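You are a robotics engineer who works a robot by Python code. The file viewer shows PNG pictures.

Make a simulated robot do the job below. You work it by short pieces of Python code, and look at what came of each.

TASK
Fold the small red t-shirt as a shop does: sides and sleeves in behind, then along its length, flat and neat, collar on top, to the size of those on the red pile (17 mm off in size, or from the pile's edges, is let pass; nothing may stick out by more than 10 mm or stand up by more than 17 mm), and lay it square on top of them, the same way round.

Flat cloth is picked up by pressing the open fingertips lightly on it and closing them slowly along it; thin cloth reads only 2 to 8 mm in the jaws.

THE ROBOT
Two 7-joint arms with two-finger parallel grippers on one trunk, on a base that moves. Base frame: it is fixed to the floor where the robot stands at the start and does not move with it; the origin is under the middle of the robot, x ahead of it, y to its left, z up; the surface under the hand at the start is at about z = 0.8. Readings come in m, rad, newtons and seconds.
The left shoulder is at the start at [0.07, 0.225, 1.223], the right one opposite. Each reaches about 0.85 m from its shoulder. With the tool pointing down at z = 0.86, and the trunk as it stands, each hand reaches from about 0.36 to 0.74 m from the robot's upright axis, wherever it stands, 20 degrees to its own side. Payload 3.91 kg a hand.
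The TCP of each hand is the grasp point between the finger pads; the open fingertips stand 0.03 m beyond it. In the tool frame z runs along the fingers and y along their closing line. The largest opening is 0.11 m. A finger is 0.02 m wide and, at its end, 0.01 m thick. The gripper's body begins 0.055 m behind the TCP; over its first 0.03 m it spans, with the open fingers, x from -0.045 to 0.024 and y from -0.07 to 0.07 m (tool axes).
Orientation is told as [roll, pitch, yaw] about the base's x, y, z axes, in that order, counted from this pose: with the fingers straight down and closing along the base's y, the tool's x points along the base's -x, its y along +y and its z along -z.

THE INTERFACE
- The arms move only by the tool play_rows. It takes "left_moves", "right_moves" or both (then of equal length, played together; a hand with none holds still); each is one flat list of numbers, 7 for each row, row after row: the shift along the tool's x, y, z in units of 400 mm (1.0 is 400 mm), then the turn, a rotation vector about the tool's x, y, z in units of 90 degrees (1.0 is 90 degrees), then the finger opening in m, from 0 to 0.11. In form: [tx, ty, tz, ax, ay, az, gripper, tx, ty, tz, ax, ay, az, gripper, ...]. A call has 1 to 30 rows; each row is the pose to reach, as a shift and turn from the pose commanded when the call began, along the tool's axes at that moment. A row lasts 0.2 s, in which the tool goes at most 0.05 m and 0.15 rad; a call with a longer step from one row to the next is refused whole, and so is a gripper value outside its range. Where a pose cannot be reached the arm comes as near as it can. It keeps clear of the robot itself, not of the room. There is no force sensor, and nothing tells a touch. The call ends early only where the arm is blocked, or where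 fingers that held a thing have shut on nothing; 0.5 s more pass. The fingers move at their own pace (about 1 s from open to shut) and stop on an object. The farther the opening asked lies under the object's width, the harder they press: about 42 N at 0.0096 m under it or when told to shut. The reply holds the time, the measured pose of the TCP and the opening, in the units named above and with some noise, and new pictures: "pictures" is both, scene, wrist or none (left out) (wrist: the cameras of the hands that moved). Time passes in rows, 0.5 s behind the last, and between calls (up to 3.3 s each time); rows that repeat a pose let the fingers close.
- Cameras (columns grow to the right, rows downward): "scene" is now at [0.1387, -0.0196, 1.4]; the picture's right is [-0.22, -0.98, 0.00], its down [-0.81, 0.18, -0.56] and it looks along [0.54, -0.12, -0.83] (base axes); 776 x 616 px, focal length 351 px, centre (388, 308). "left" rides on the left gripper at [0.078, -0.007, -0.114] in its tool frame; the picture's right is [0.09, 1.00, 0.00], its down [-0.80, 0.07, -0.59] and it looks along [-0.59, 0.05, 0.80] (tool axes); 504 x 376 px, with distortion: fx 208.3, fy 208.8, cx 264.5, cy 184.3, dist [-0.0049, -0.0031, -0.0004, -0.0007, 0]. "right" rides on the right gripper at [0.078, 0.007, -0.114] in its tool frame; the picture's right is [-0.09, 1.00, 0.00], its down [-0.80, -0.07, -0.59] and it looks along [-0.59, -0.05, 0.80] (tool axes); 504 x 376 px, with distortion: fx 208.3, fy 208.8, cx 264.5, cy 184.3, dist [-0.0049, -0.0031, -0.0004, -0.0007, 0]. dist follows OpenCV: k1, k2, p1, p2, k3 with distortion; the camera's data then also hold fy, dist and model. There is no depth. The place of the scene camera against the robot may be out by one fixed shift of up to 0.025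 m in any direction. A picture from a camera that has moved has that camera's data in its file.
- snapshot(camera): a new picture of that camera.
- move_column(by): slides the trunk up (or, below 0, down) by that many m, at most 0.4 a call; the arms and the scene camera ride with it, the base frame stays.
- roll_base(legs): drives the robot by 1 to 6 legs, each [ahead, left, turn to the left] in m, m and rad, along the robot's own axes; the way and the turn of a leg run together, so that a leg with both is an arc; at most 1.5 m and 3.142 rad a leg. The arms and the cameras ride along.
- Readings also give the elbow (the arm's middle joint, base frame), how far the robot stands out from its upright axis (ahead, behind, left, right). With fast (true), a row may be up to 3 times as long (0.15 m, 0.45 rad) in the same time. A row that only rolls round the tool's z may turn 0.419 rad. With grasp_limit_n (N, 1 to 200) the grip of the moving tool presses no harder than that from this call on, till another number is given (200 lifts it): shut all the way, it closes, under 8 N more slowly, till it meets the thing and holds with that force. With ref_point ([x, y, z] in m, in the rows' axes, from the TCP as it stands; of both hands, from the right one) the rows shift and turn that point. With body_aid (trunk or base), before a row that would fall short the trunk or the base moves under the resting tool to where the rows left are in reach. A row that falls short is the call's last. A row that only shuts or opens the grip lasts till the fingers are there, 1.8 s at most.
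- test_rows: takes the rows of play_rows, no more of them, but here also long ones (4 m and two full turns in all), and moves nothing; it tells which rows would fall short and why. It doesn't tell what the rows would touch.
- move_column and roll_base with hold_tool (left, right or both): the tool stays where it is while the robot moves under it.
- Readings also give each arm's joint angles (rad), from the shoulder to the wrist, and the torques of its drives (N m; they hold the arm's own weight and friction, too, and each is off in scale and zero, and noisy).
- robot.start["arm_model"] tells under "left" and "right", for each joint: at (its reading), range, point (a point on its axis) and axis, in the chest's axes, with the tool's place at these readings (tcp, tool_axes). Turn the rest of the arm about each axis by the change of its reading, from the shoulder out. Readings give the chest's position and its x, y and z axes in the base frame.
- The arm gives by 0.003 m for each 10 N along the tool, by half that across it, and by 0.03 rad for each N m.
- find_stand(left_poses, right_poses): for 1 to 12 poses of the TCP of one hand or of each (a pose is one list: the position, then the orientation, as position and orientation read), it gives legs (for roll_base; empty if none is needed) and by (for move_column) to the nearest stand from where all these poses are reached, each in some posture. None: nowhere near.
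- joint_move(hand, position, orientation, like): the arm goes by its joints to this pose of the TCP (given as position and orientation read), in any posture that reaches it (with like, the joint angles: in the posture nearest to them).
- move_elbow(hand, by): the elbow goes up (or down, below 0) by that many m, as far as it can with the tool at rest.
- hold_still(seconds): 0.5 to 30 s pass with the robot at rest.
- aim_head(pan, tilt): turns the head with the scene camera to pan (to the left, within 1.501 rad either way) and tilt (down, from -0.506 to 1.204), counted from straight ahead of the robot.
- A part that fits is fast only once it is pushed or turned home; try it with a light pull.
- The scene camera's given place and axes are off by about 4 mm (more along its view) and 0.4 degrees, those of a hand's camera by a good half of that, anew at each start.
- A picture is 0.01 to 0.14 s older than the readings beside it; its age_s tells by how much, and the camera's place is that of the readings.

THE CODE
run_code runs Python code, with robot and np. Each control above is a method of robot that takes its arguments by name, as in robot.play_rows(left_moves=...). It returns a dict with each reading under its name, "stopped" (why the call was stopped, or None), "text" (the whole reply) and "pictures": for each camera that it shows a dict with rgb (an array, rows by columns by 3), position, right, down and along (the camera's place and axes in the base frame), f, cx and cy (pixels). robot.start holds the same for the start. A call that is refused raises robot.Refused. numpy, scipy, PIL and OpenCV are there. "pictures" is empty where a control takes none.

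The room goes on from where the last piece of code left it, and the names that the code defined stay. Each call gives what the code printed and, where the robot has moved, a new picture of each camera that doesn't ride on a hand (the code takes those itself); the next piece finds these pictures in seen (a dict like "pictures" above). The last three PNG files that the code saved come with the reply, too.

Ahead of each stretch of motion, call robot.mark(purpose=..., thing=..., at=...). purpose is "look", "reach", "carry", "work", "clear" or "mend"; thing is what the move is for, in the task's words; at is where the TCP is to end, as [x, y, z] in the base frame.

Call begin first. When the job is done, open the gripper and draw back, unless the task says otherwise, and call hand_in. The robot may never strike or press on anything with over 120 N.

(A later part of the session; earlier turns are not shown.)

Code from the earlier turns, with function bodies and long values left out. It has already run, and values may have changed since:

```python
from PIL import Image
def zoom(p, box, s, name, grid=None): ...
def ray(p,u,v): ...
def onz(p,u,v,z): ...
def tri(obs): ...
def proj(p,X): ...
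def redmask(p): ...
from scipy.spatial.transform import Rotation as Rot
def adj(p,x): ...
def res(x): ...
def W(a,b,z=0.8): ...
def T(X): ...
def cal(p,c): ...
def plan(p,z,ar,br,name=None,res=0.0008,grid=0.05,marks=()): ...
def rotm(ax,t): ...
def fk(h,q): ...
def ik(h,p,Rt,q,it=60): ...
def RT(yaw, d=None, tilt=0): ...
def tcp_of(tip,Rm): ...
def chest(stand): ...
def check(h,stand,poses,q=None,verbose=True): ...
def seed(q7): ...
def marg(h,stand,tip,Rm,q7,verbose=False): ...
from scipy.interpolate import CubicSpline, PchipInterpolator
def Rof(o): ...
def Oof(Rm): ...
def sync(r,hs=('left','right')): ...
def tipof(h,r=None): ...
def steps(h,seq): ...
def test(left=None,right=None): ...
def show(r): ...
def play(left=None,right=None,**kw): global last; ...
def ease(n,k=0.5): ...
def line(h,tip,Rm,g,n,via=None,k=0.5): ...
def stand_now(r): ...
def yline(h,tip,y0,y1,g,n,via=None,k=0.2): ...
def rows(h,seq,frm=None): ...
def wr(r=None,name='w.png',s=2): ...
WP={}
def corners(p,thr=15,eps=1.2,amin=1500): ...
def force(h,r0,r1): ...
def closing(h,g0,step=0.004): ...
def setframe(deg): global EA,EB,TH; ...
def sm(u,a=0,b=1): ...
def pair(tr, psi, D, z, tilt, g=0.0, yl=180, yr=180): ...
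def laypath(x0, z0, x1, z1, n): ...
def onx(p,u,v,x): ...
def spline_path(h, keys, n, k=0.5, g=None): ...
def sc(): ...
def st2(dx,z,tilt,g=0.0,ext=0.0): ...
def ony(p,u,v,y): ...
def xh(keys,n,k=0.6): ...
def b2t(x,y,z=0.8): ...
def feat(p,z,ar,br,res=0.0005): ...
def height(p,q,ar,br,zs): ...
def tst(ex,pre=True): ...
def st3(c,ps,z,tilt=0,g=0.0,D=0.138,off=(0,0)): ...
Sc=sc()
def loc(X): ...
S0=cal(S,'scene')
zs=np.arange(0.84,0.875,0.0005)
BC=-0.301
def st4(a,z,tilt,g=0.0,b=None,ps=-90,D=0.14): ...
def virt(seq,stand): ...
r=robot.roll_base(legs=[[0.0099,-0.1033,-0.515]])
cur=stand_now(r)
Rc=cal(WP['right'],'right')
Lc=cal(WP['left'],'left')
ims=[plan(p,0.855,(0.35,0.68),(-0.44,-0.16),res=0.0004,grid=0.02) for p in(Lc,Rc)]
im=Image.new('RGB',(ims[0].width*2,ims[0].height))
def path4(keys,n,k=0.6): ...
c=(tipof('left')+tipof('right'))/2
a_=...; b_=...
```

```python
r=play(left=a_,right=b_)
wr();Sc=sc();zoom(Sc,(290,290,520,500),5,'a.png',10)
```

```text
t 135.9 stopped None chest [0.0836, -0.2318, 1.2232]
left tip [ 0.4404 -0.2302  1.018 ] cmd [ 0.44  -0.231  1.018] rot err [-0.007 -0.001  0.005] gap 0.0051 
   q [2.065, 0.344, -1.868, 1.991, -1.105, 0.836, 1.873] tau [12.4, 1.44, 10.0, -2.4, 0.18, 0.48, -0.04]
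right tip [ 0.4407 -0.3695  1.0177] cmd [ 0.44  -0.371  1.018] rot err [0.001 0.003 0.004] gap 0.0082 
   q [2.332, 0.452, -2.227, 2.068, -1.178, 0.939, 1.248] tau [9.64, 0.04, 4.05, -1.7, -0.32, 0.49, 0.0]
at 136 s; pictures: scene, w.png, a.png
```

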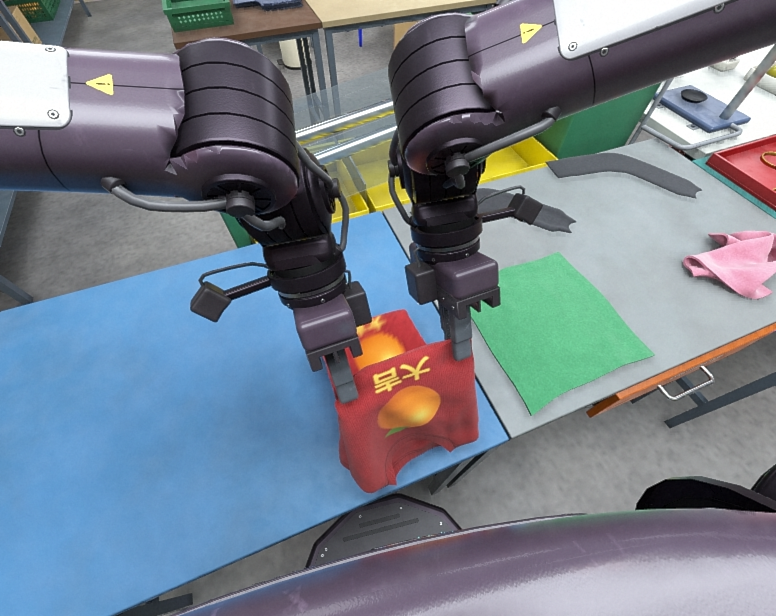

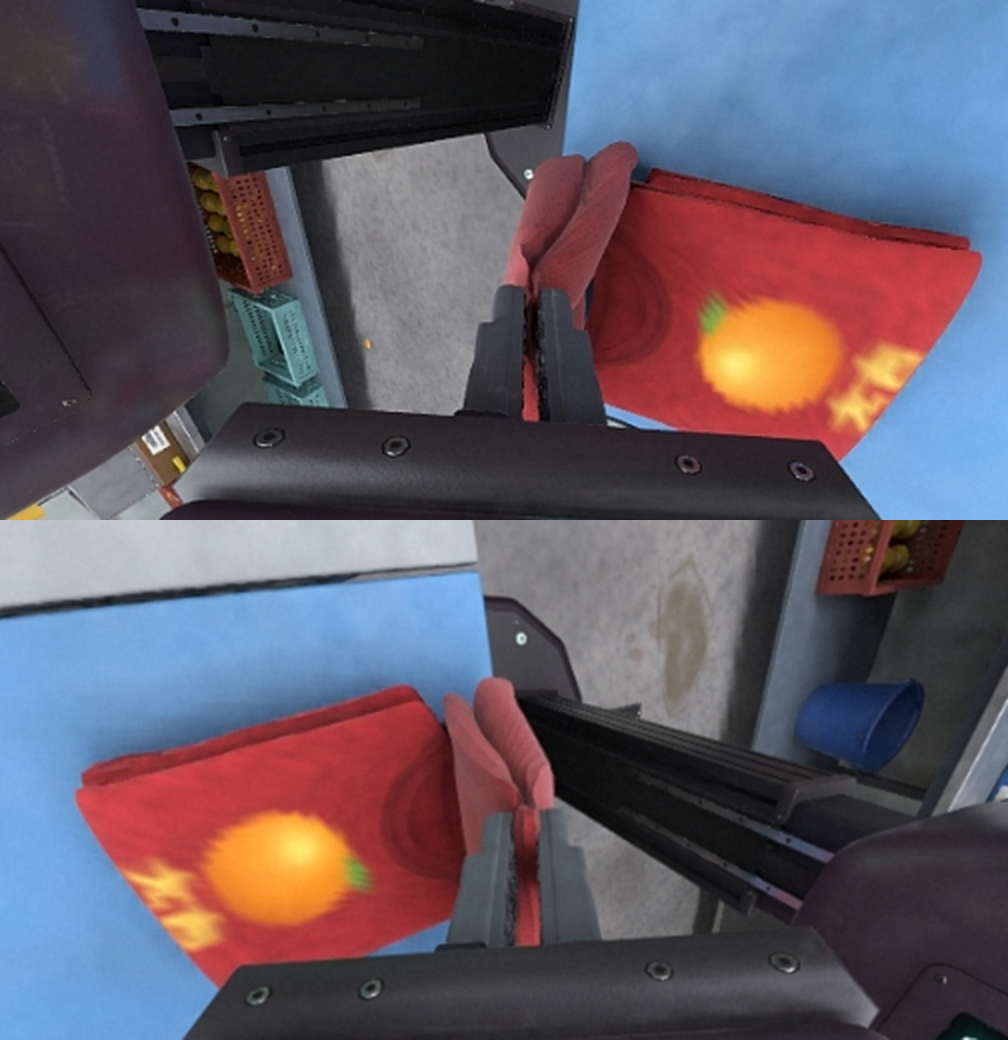

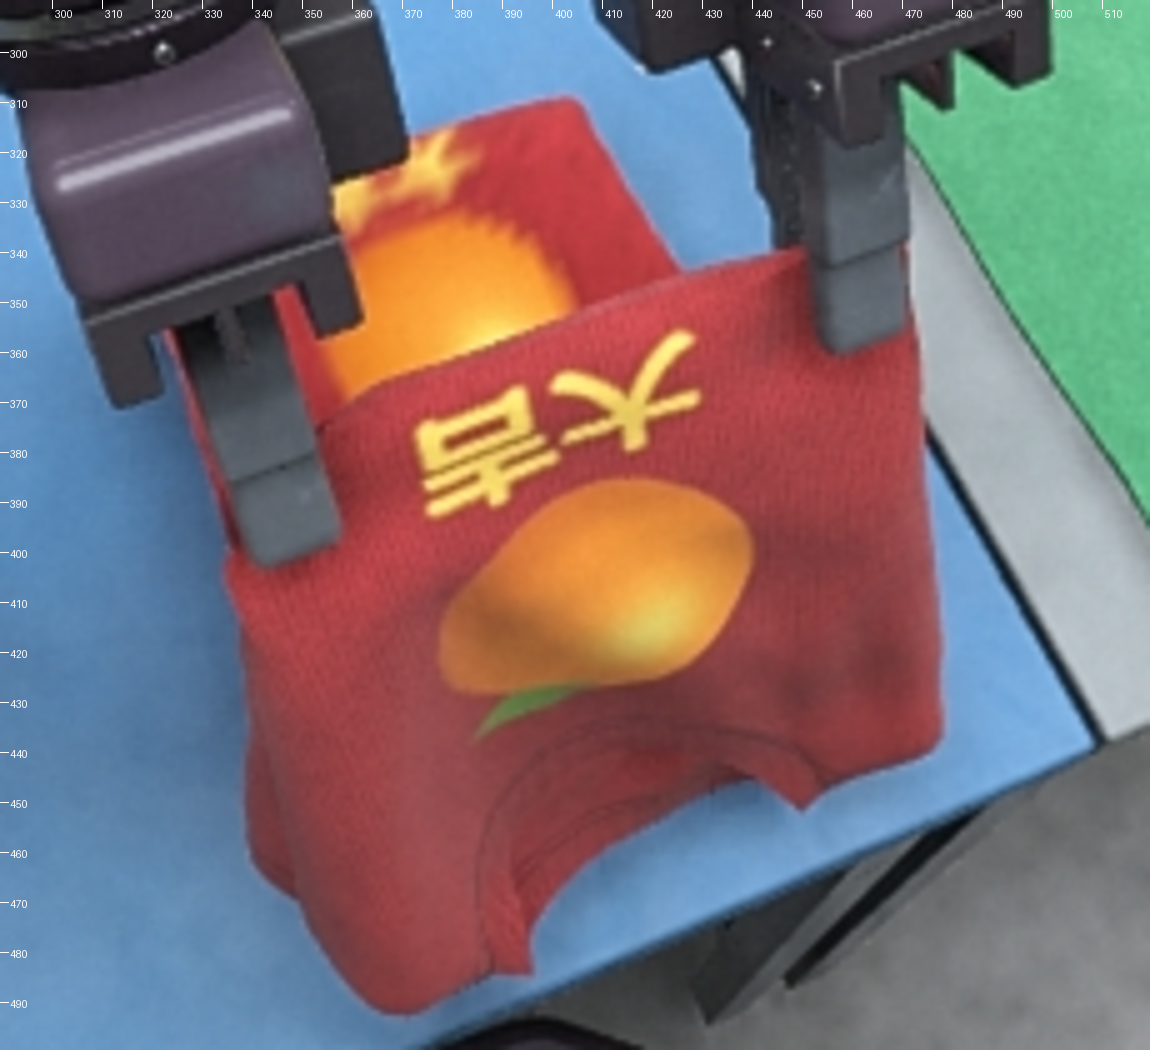

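```python
Rc=cal(WP['right'],'right');Lc=cal(WP['left'],'left')
zoom(WP['left'],(235,55,345,190),8,'b.png',10)
zoom(WP['right'],(190,60,300,195),8,'c.png',10)
for z in(0.835,0.85):
    print(z,'L hem',T(onz(Lc,311,71,z)),T(onz(Lc,318,78,z)),'L sh',T(onz(Lc,287,78,z)),T(onz(Lc,272,81,z)),'R hem',T(onz(Rc,225,87,z)),'R sh',T(onz(Rc,247,79,z)))
x,e=tri([(Lc,305,72),(Sc,341,461)]);print(T(x),e)
x,e=tri([(Lc,275,79),(Sc,368,492)]);print(T(x),e)
x,e=tri([(Rc,250,79),(Sc,478,437)]);print(T(x),e)
```

```text
0.835 L hem [ 0.412  -0.1943  0.835 ] [ 0.4234 -0.2012  0.835 ] L sh [ 0.3785 -0.208   0.835 ] [ 0.3549 -0.2157  0.835 ] R hem [ 0.4038 -0.3888  0.835 ] R sh [ 0.3683 -0.3937  0.835 ]
0.85 L hem [ 0.4163 -0.1923  0.85  ] [ 0.4272 -0.1989  0.85  ] L sh [ 0.3844 -0.2054  0.85  ] [ 0.362  -0.2126  0.85  ] R hem [ 0.4086 -0.3916  0.85  ] R sh [ 0.3748 -0.3963  0.85  ]
[ 0.4116 -0.1931  0.8599] [0.0001, 0.0001]
[ 0.3617 -0.2135  0.8383] [0.002, 0.002]
[ 0.3696 -0.3958  0.8493] [0.0004, 0.0004]
at 136 s; pictures: b.png, c.png
```

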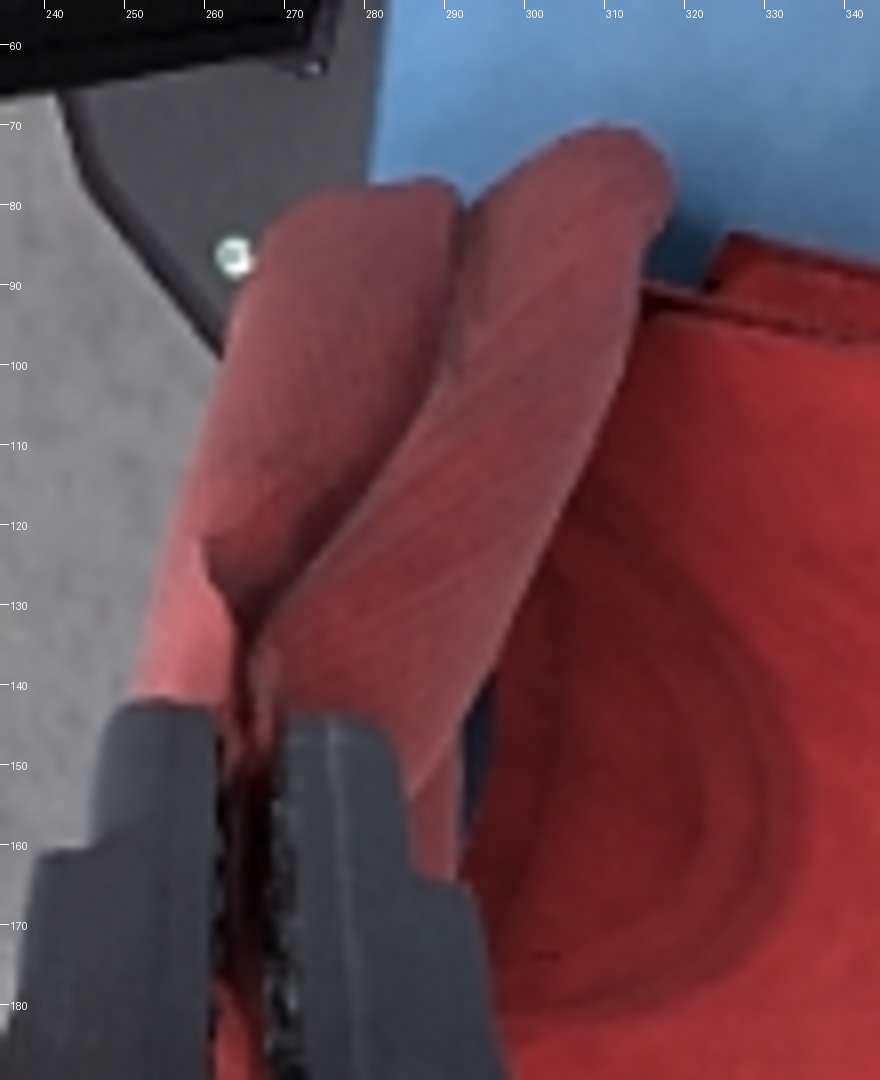

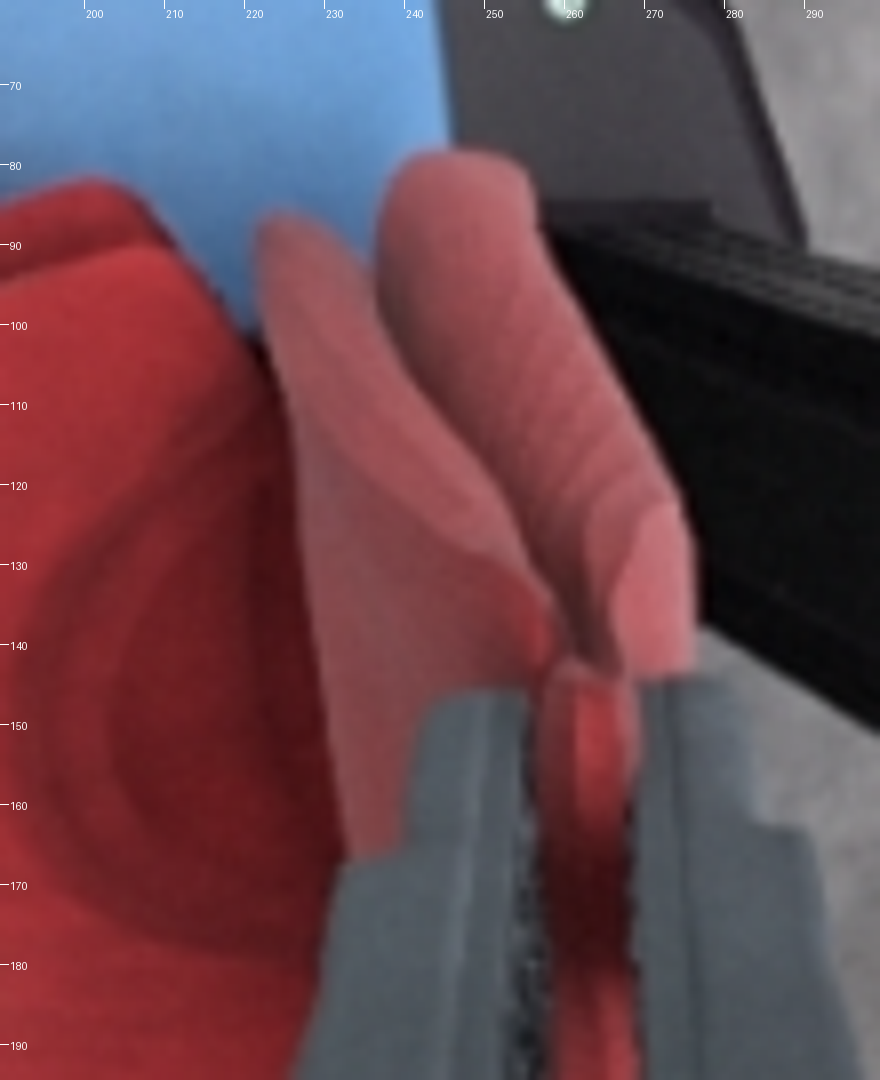

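```python
def rollp(pose,deg):
    t,Rm,g=pose;R2=Rm@Rot.from_euler('y',-deg,degrees=True).as_matrix()
    piv=W(*t)-0.012*Rm[:,2]
    return (T(piv+0.012*R2[:,2]),R2,g)
l0,r0_=st4(0.44,1.018,28)
a_=[];b_=[]
for u in ease(6,0.8):
    l_,r_=st4(0.44-0.02*u,1.018+0.004*u,28)
    a_.append(rollp(l_,15*u));b_.append(r_)
t=test(left=a_,right=b_)
if 'every row' in t['text']:
    robot.mark(purpose="mend",thing="small red t-shirt: side flap that opened at the hem",at=tcp_of(W(*a_[-1][0]),a_[-1][1]).round(3).tolist())
    r=play(left=a_,right=b_)
    wr();Sc=sc();zoom(Sc,(290,290,520,520),4,'a.png',10)
    Rc=cal(WP['right'],'right');Lc=cal(WP['left'],'left')
    ims=[plan(p,0.845,(0.32,0.50),(-0.43,-0.16),res=0.0004,grid=0.02) for p in(Lc,Rc)]
    im=Image.new('RGB',(ims[0].width*2,ims[0].height))
    for i,k in enumerate(ims): im.paste(k,(i*k.width,0))
    im.save('b.png')
```

```text
{'left': (6, (np.float64(0.0049), 0.061)), 'right': (6, (np.float64(0.0048), 0.0))}
every row is in reach
t 137.9 stopped None chest [0.0833, -0.2312, 1.2232]
left tip [ 0.4205 -0.2326  1.0225] cmd [ 0.4201 -0.2341  1.0224] rot err [-0.005  0.001 -0.001] gap 0.0051 
   q [1.967, 0.614, -1.782, 2.206, -0.956, 0.667, 1.988] tau [10.65, 0.72, 10.1, -1.87, 0.64, 0.39, -0.07]
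right tip [ 0.4203 -0.3698  1.022 ] cmd [ 0.42  -0.371  1.022] rot err [0.001 0.003 0.004] gap 0.0082 
   q [2.349, 0.504, -2.197, 2.147, -1.182, 0.93, 1.297] tau [9.37, -0.35, 3.94, -1.69, -0.41, 0.48, -0.02]
at 138 s; pictures: scene, w.png, a.png, b.png
```

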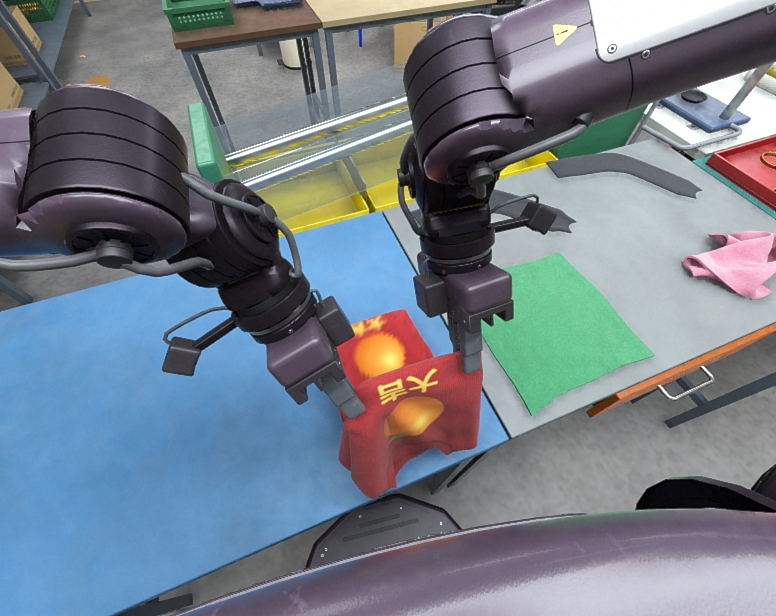

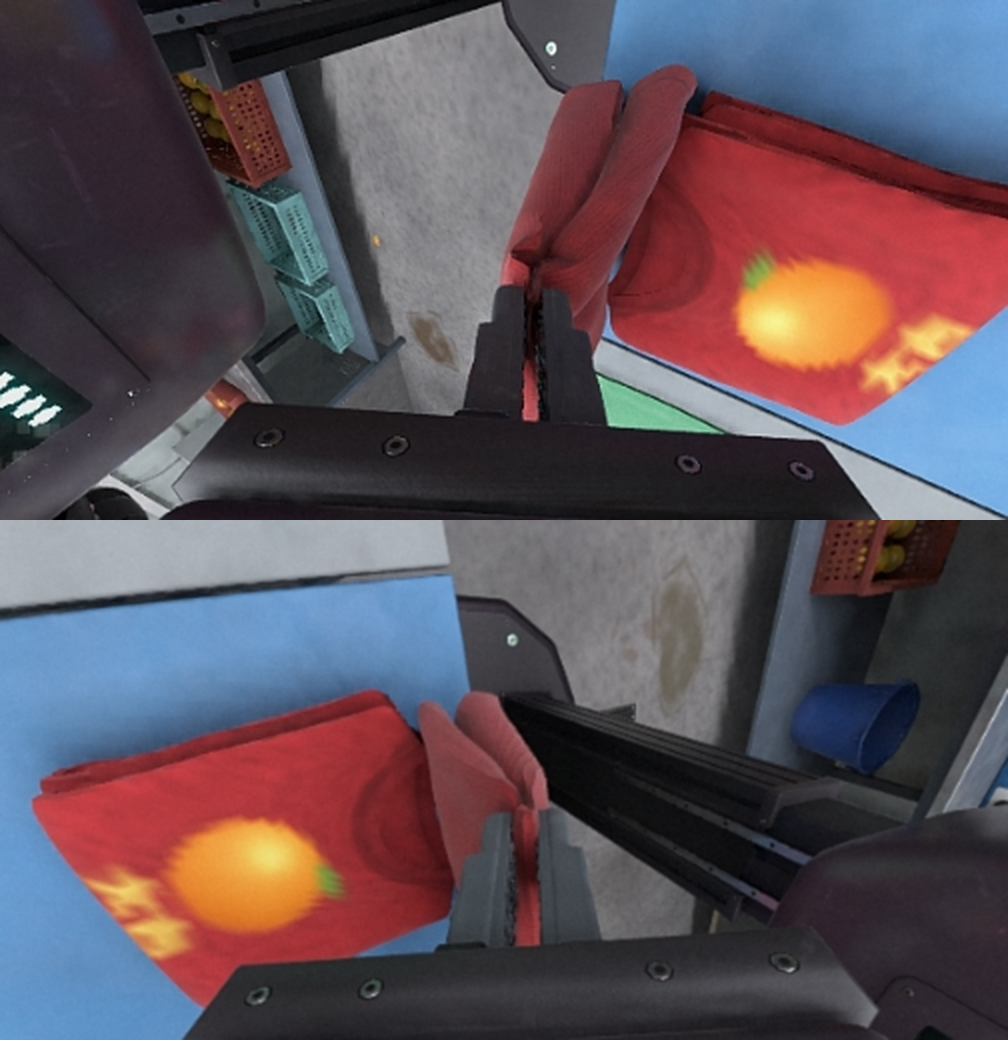

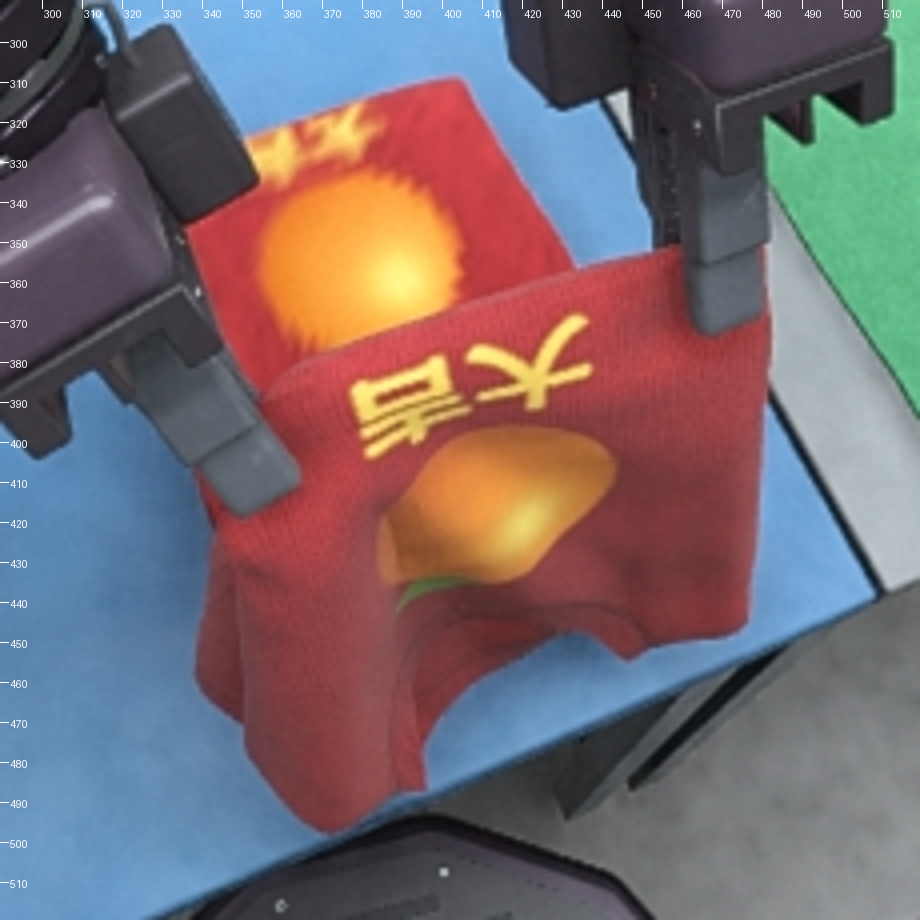

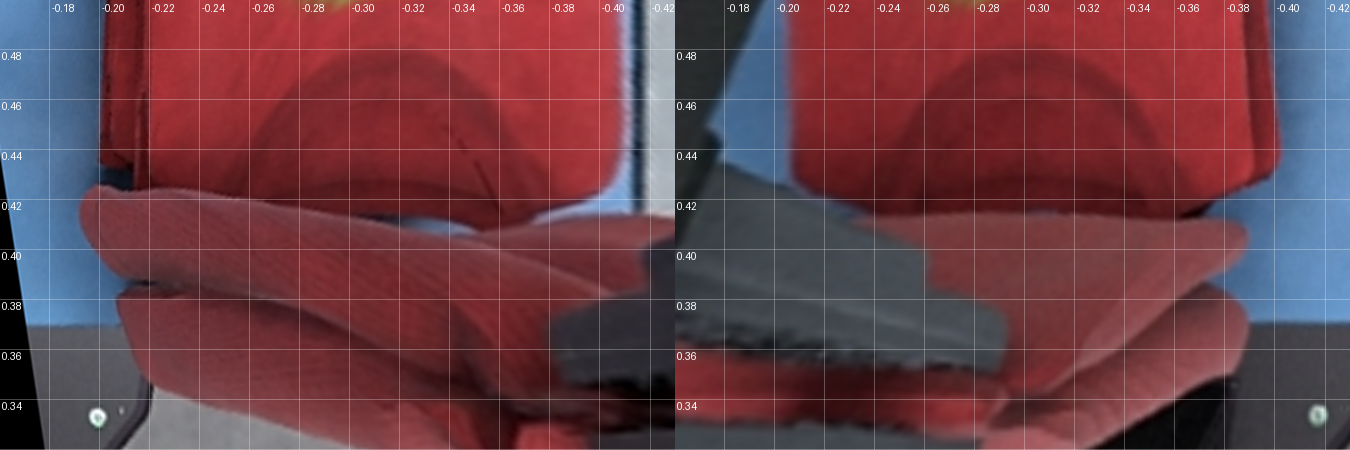

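```python
a_=[];b_=[]
for u in ease(7,0.9):
    l_,r_=st4(0.42-0.068*u,1.022+0.013*u,28)
    a_.append(rollp(l_,15-3*u));b_.append(r_)
def look(z,name='b.png',ar=(0.26,0.50)):
    global Sc,Rc,Lc
    wr();Sc=sc()
    Rc=cal(WP['right'],'right');Lc=cal(WP['left'],'left')
    ims=[plan(p,z,ar,(-0.43,-0.16),res=0.0004,grid=0.02) for p in(Lc,Rc)]
    im=Image.new('RGB',(ims[0].width*2,ims[0].height))
    for i,k in enumerate(ims): im.paste(k,(i*k.width,0))
    im.save(name)
t=test(left=a_,right=b_)
if 'every row' in t['text']:
    r=play(left=a_,right=b_)
    look(0.855);zoom(Sc,(300,330,540,560),4,'a.png',10)
```

```text
{'left': (7, (np.float64(0.0148), 0.011)), 'right': (7, (np.float64(0.0149), 0.0))}
every row is in reach
t 139.9 stopped None chest [0.0825, -0.2316, 1.2242]
left tip [ 0.3523 -0.233   1.0352] cmd [ 0.3521 -0.2335  1.0353] rot err [-0.007  0.004 -0.001] gap 0.0051 
   q [1.972, 0.565, -1.67, 2.365, -0.922, 0.637, 2.229] tau [9.93, 1.03, 9.38, -2.22, 0.69, 0.37, 0.03]
right tip [ 0.3518 -0.3704  1.0351] cmd [ 0.352 -0.371  1.035] rot err [0.003 0.002 0.004] gap 0.0082 
   q [2.412, 0.66, -2.101, 2.405, -1.159, 0.941, 1.484] tau [7.41, -1.91, 3.62, -2.02, -0.14, 0.55, -0.03]
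at 140 s; pictures: scene, w.png, b.png, a.png
```

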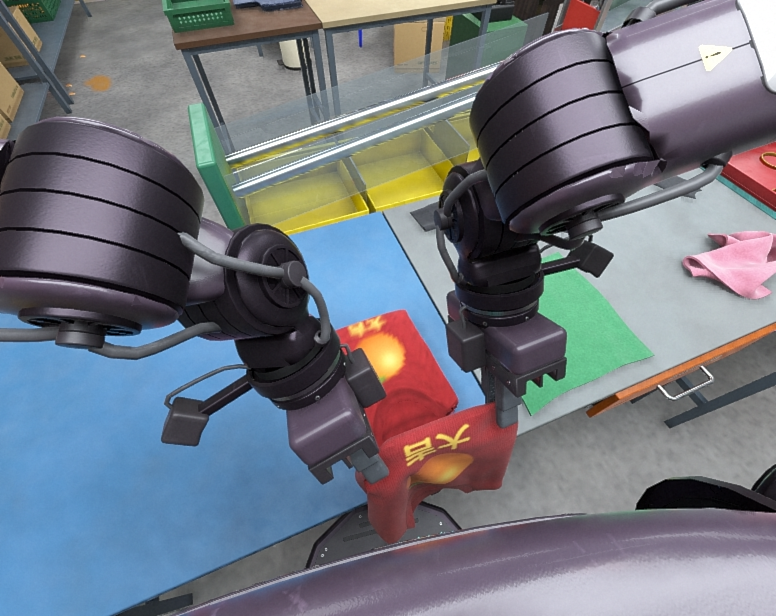

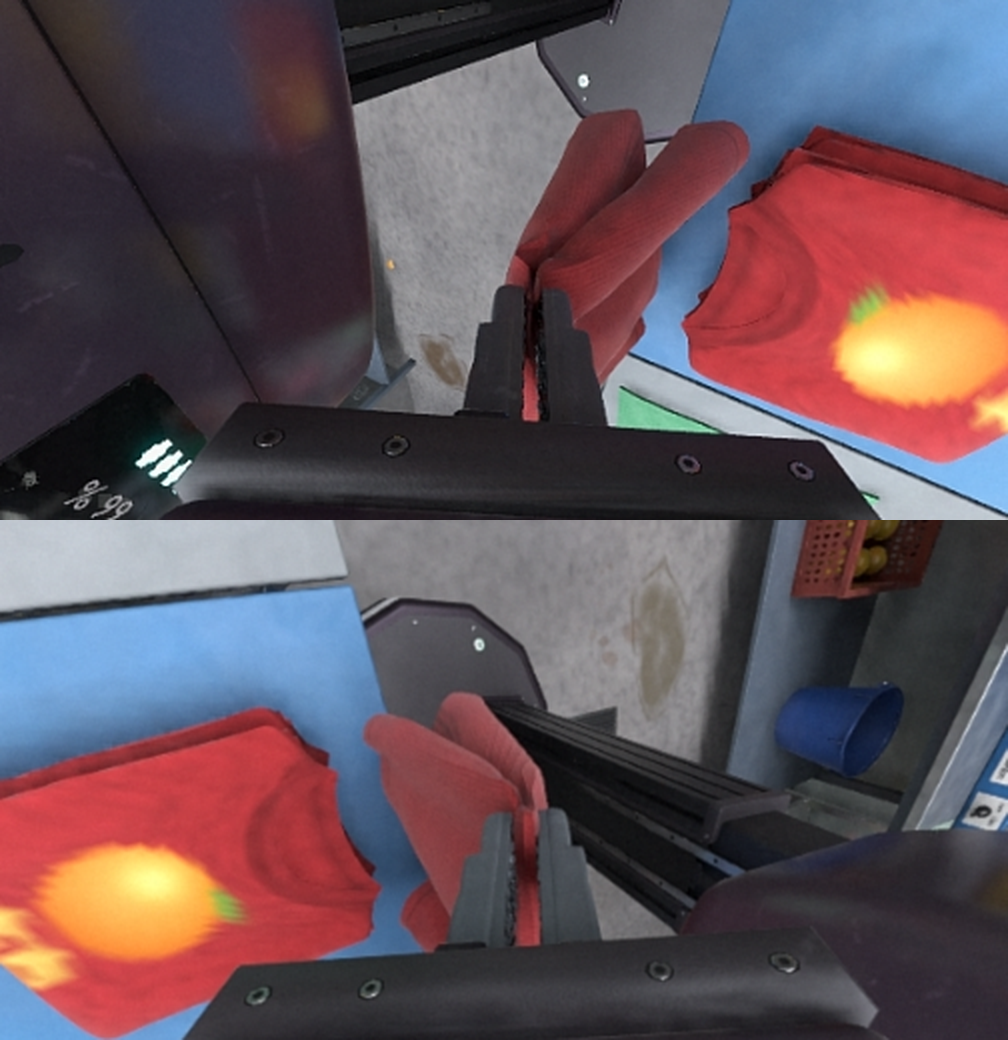

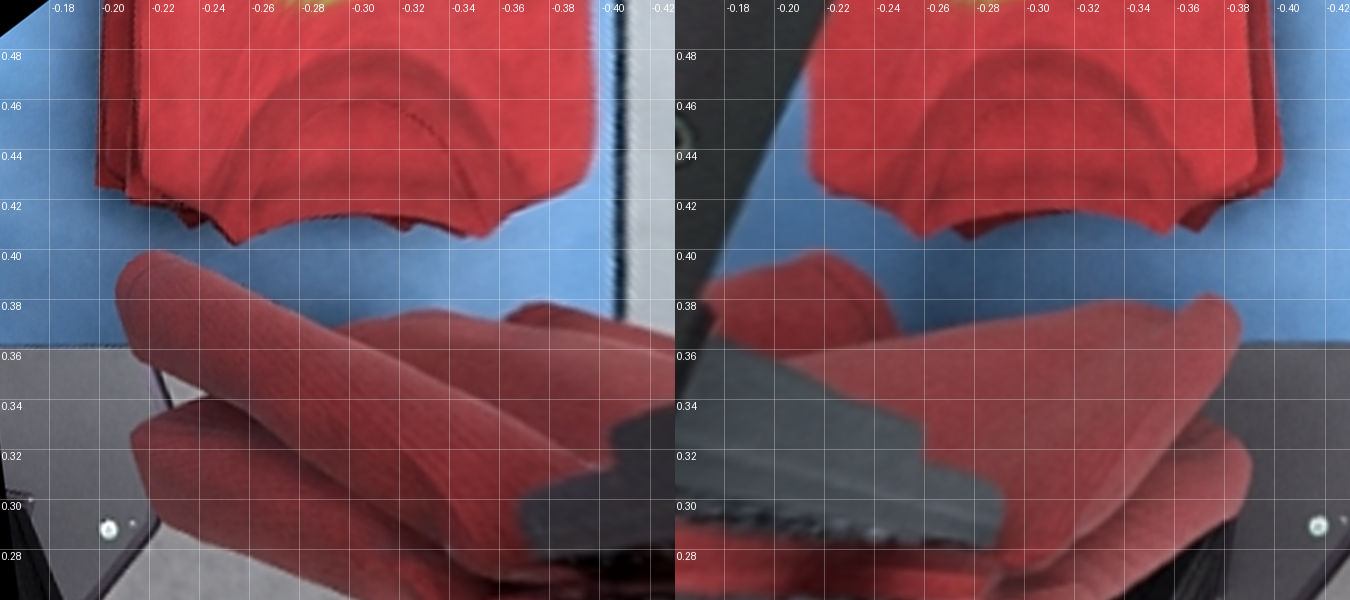

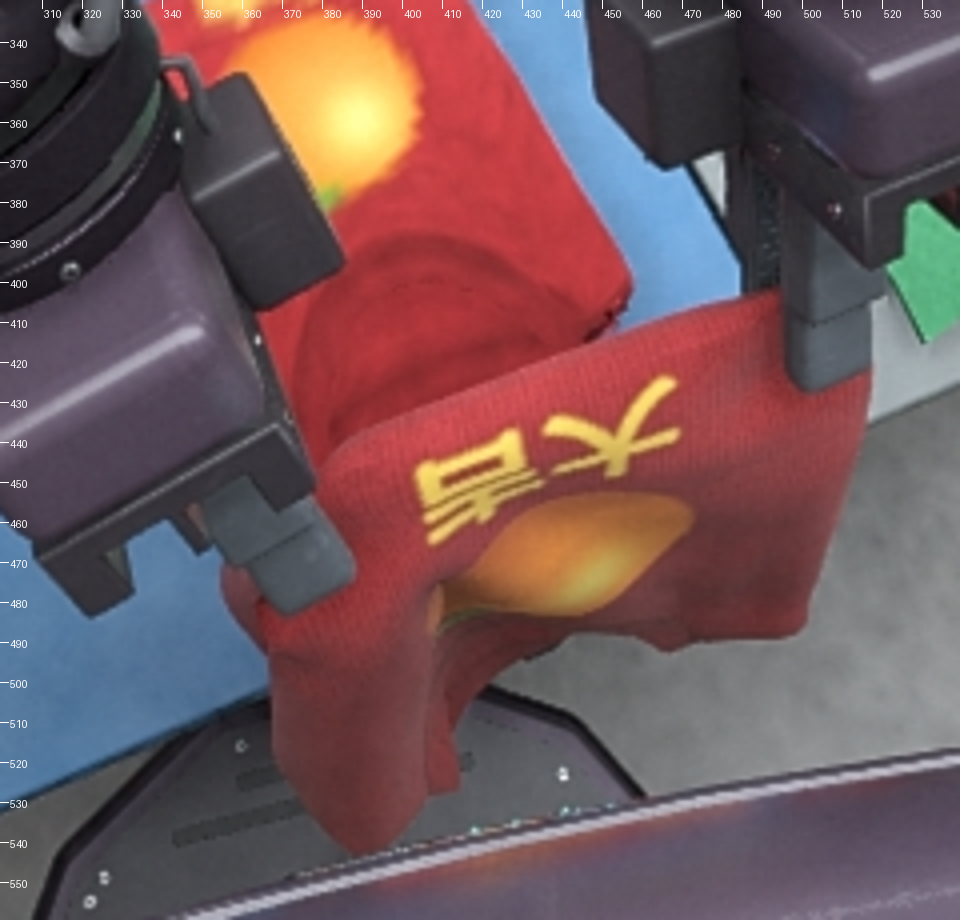

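```python
a_,b_=path4([(0.352,BC,1.035,28,-90),(0.385,BC,1.029,28,-90),(0.44,BC,1.018,28,-90),(0.48,BC,0.99,29,-90),(0.52,BC,0.952,30,-90),(0.56,BC,0.911,31,-90),(0.587,BC,0.885,32,-90)],24)
a_=[rollp(q,12-10*sm(i,-1,7)) for i,q in enumerate(a_)]
t=test(left=a_,right=b_)
if 'every row' in t['text']:
    robot.mark(purpose="carry",thing="small red t-shirt onto the red pile",at=W(0.617,-0.371,0.897).round(3).tolist())
    r=play(left=a_,right=b_)
    wr();Sc=sc();Rc=cal(WP['right'],'right');Lc=cal(WP['left'],'left')
    zoom(Sc,(290,270,500,480),5,'a.png',10)
    ims=[plan(p,0.875,(0.35,0.66),(-0.43,-0.16),res=0.0005,grid=0.02) for p in(Lc,Sc,Rc)]
    im=Image.new('RGB',(ims[0].width*3,ims[0].height))
    for i,k in enumerate(ims): im.paste(k,(i*k.width,0))
    im.save('b.png')
```

```text
{'left': (24, (np.float64(0.0167), 0.032)), 'right': (24, (np.float64(0.0167), 0.007))}
every row is in reach
t 146.2 stopped None chest [0.0848, -0.2322, 1.2236]
left tip [ 0.5877 -0.2306  0.8846] cmd [ 0.587  -0.2314  0.885 ] rot err [-0.004 -0.001  0.002] gap 0.0051 
   q [1.826, 0.075, -2.29, 1.304, -1.007, 0.97, 1.379] tau [16.55, 1.56, 7.89, -3.22, -0.07, 0.48, -0.02]
right tip [ 0.5874 -0.3702  0.8847] cmd [ 0.587 -0.371  0.885] rot err [-0.003  0.003 -0.   ] gap 0.0082 
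   q [1.859, -0.014, -2.503, 1.187, -1.201, 1.058, 0.82] tau [13.94, 1.92, 2.65, -2.26, -0.58, 0.22, 0.03]
at 147 s; pictures: scene, w.png, a.png, b.png
```

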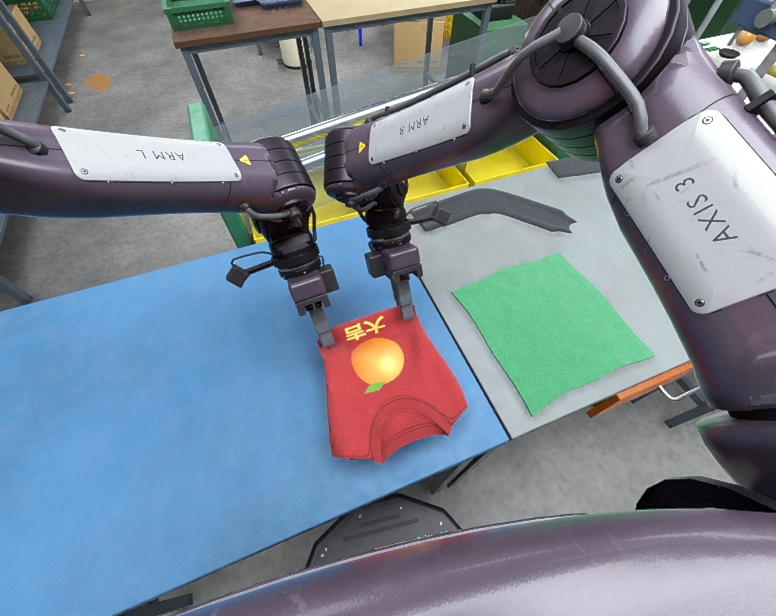

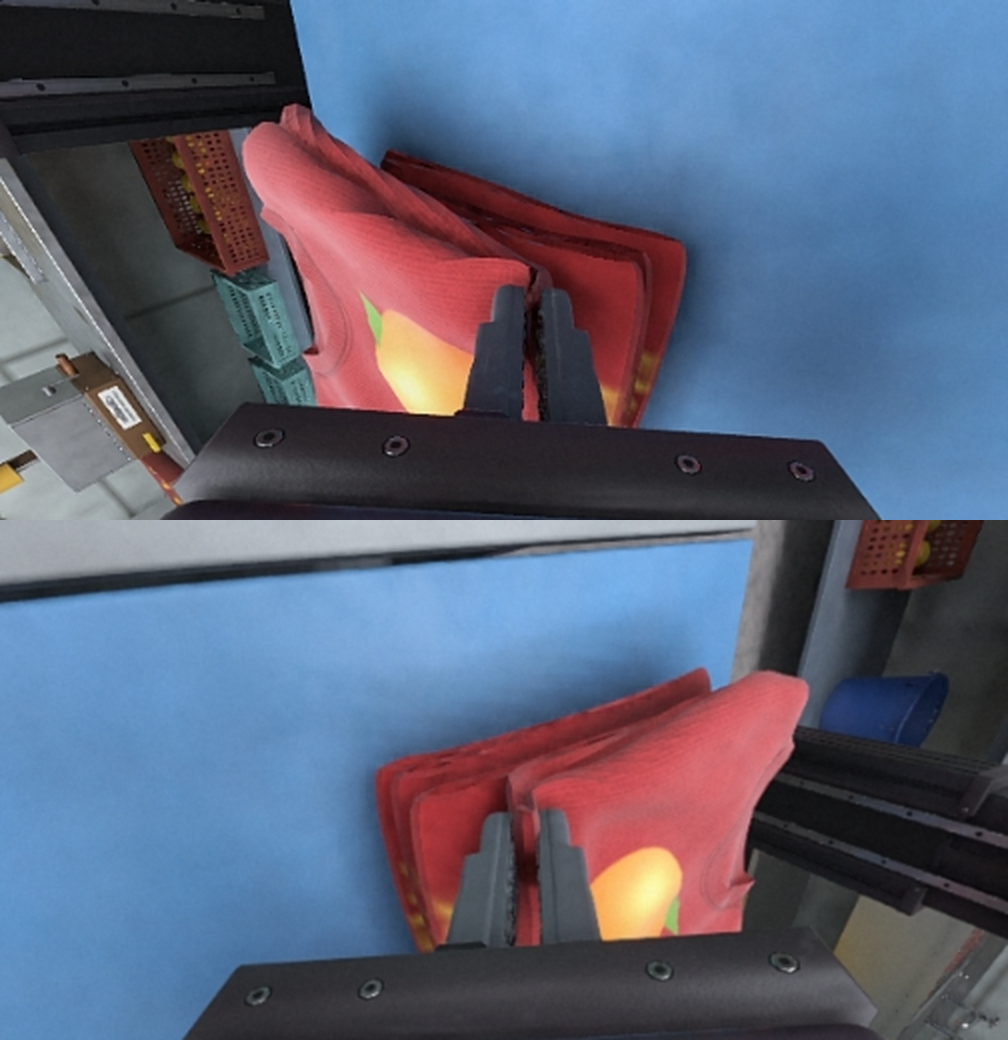

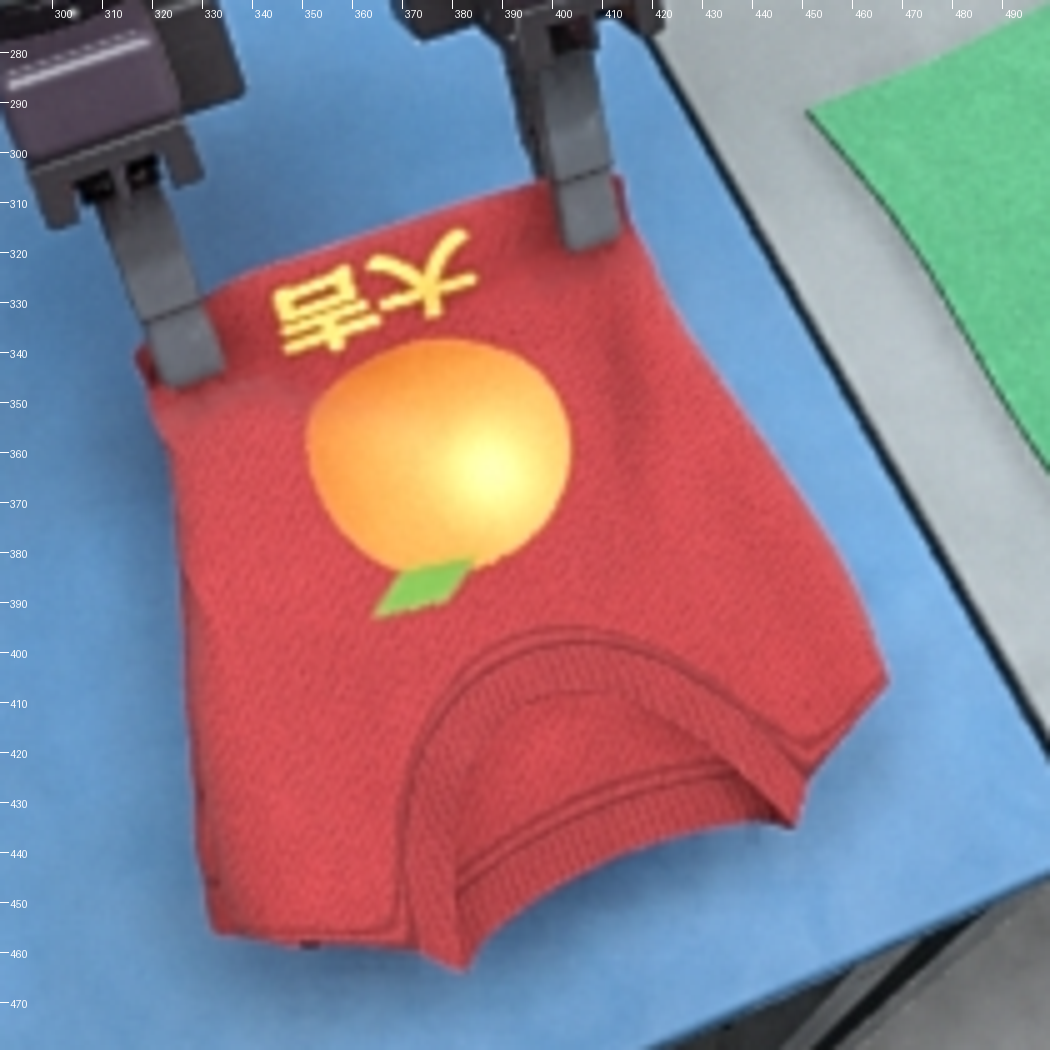

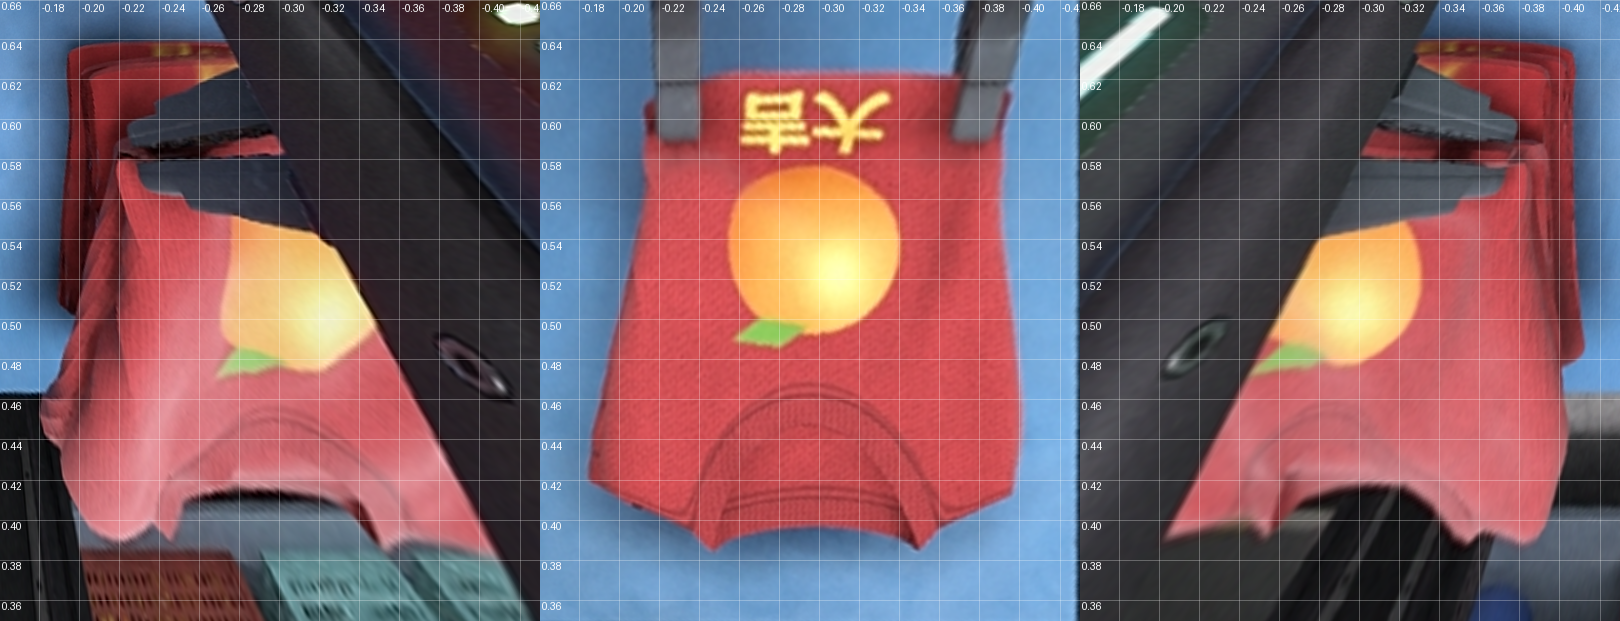

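```python
zoom(WP['left'],(110,40,290,200),6,'a.png',10)
zoom(WP['right'],(240,60,420,220),6,'c.png',10)
for nm,obs in dict(tipL=[(Sc,382.5,463.5),(Rc,377.5,181)],tipR=[(Sc,448.5,435),(Lc,152,177)],shR=[(Sc,467,406),(Rc,402,80)],shL=[(Sc,332,456),(Lc,130,62)]).items():
    x,e=tri(obs);print(nm,T(x),e)
zs=np.arange(0.86,0.91,0.0005)
print('leaf',height(Sc,Lc,(0.475,0.51),(-0.30,-0.25),zs),height(Sc,Rc,(0.48,0.51),(-0.31,-0.275),zs))
```

```text
tipL [ 0.385  -0.2469  0.8727] [0.0006, 0.0006]
tipR [ 0.3862 -0.351   0.8734] [0.0013, 0.0013]
shR [ 0.4112 -0.394   0.882 ] [0.0012, 0.0012]
shL [ 0.4208 -0.1881  0.8764] [0.0043, 0.0043]
leaf (np.float64(0.884), np.float64(0.947)) (np.float64(0.8835), np.float64(0.926))
at 147 s; pictures: a.png, c.png
```

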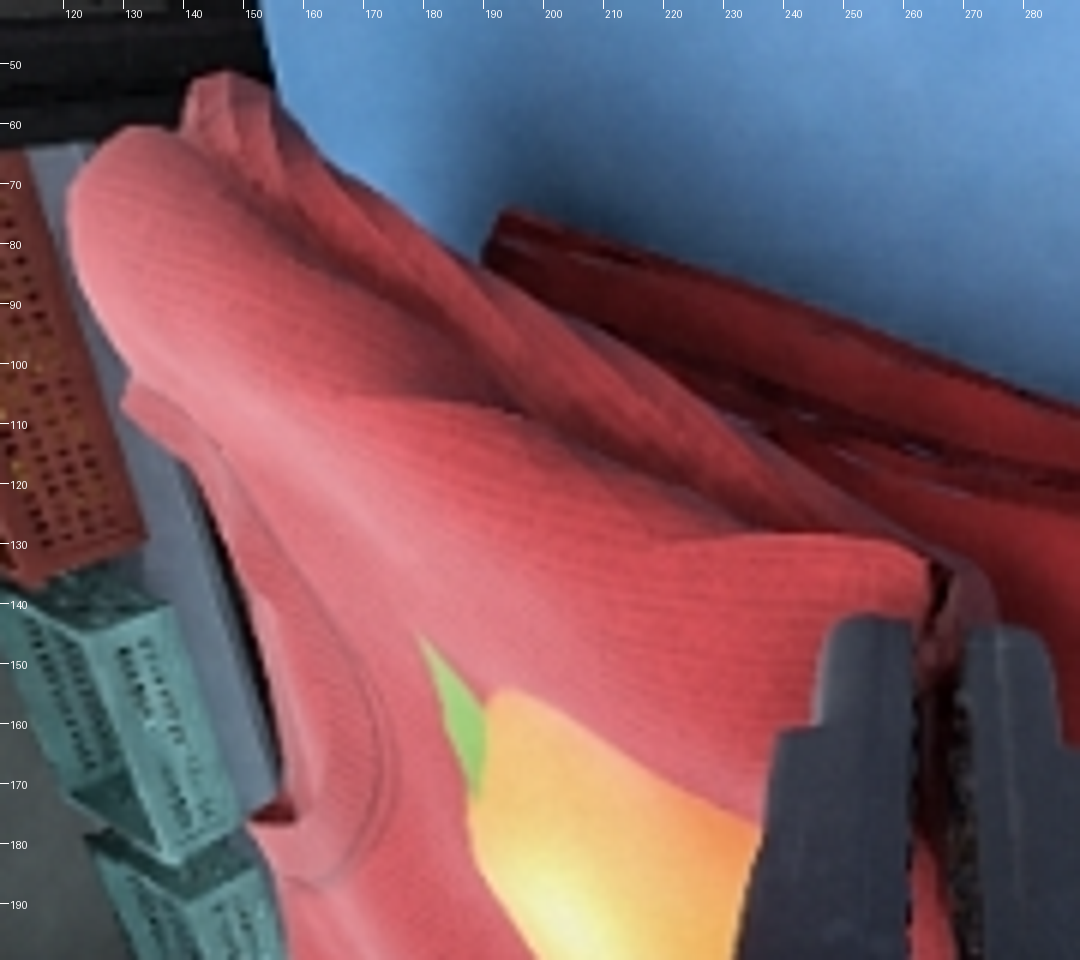

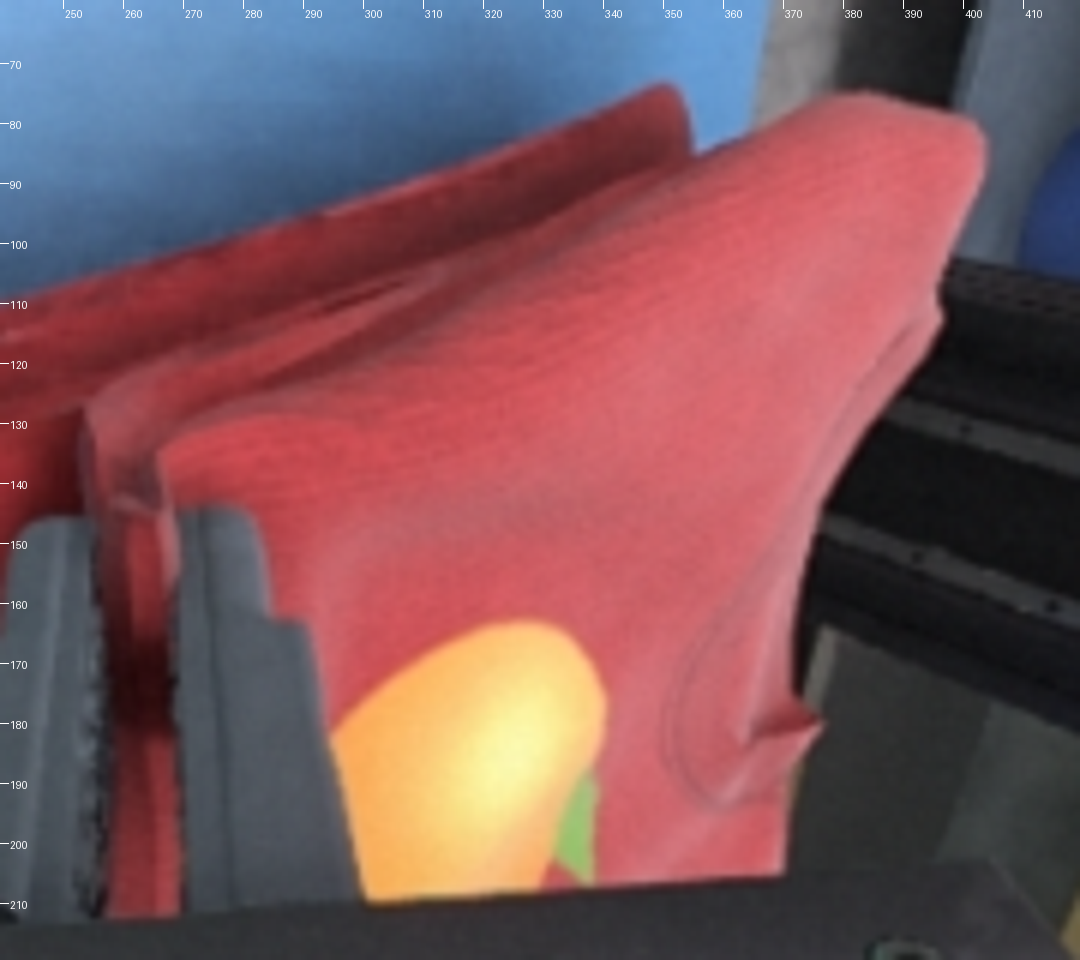

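```python
a_,b_=path4([(0.587,BC,0.885,32,-90),(0.585,BC,0.877,32,-90),(0.574,BC,0.874,32,-90),(0.556,BC,0.873,32,-90)],7)
a_=[rollp(q,2) for q in a_]
t=test(left=a_,right=b_)
def look3(z,name='b.png',ar=(0.33,0.66)):
    global Sc,Rc,Lc
    wr();Sc=sc();Rc=cal(WP['right'],'right');Lc=cal(WP['left'],'left')
    ims=[plan(p,z,ar,(-0.43,-0.16),res=0.0005,grid=0.02) for p in(Lc,Sc,Rc)]
    im=Image.new('RGB',(ims[0].width*3,ims[0].height))
    for i,k in enumerate(ims): im.paste(k,(i*k.width,0))
    im.save(name)
if 'every row' in t['text']:
    robot.mark(purpose="mend",thing="small red t-shirt: side flaps that swung open",at=tcp_of(W(*b_[-1][0]),b_[-1][1]).round(3).tolist())
    r=play(left=a_,right=b_)
    look3(0.875)
```

```text
{'left': (7, (np.float64(0.0077), 0.0)), 'right': (7, (np.float64(0.0077), 0.0))}
every row is in reach
t 149.0 stopped None chest [0.0848, -0.2321, 1.2236]
left tip [ 0.5573 -0.2307  0.8734] cmd [ 0.556  -0.2314  0.873 ] rot err [-0.005  0.     0.003] gap 0.0051 
   q [1.799, 0.136, -2.227, 1.424, -1.002, 0.862, 1.445] tau [14.17, 0.45, 7.72, -1.65, -0.07, 0.67, -0.1]
right tip [ 0.5569 -0.3706  0.873 ] cmd [ 0.556 -0.371  0.873] rot err [-0.003  0.003 -0.   ] gap 0.0082 
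   q [1.854, 0.094, -2.41, 1.347, -1.189, 0.92, 0.908] tau [12.78, 1.34, 2.79, -1.12, -0.7, 0.33, -0.06]
at 149 s; pictures: scene, w.png, b.png
```

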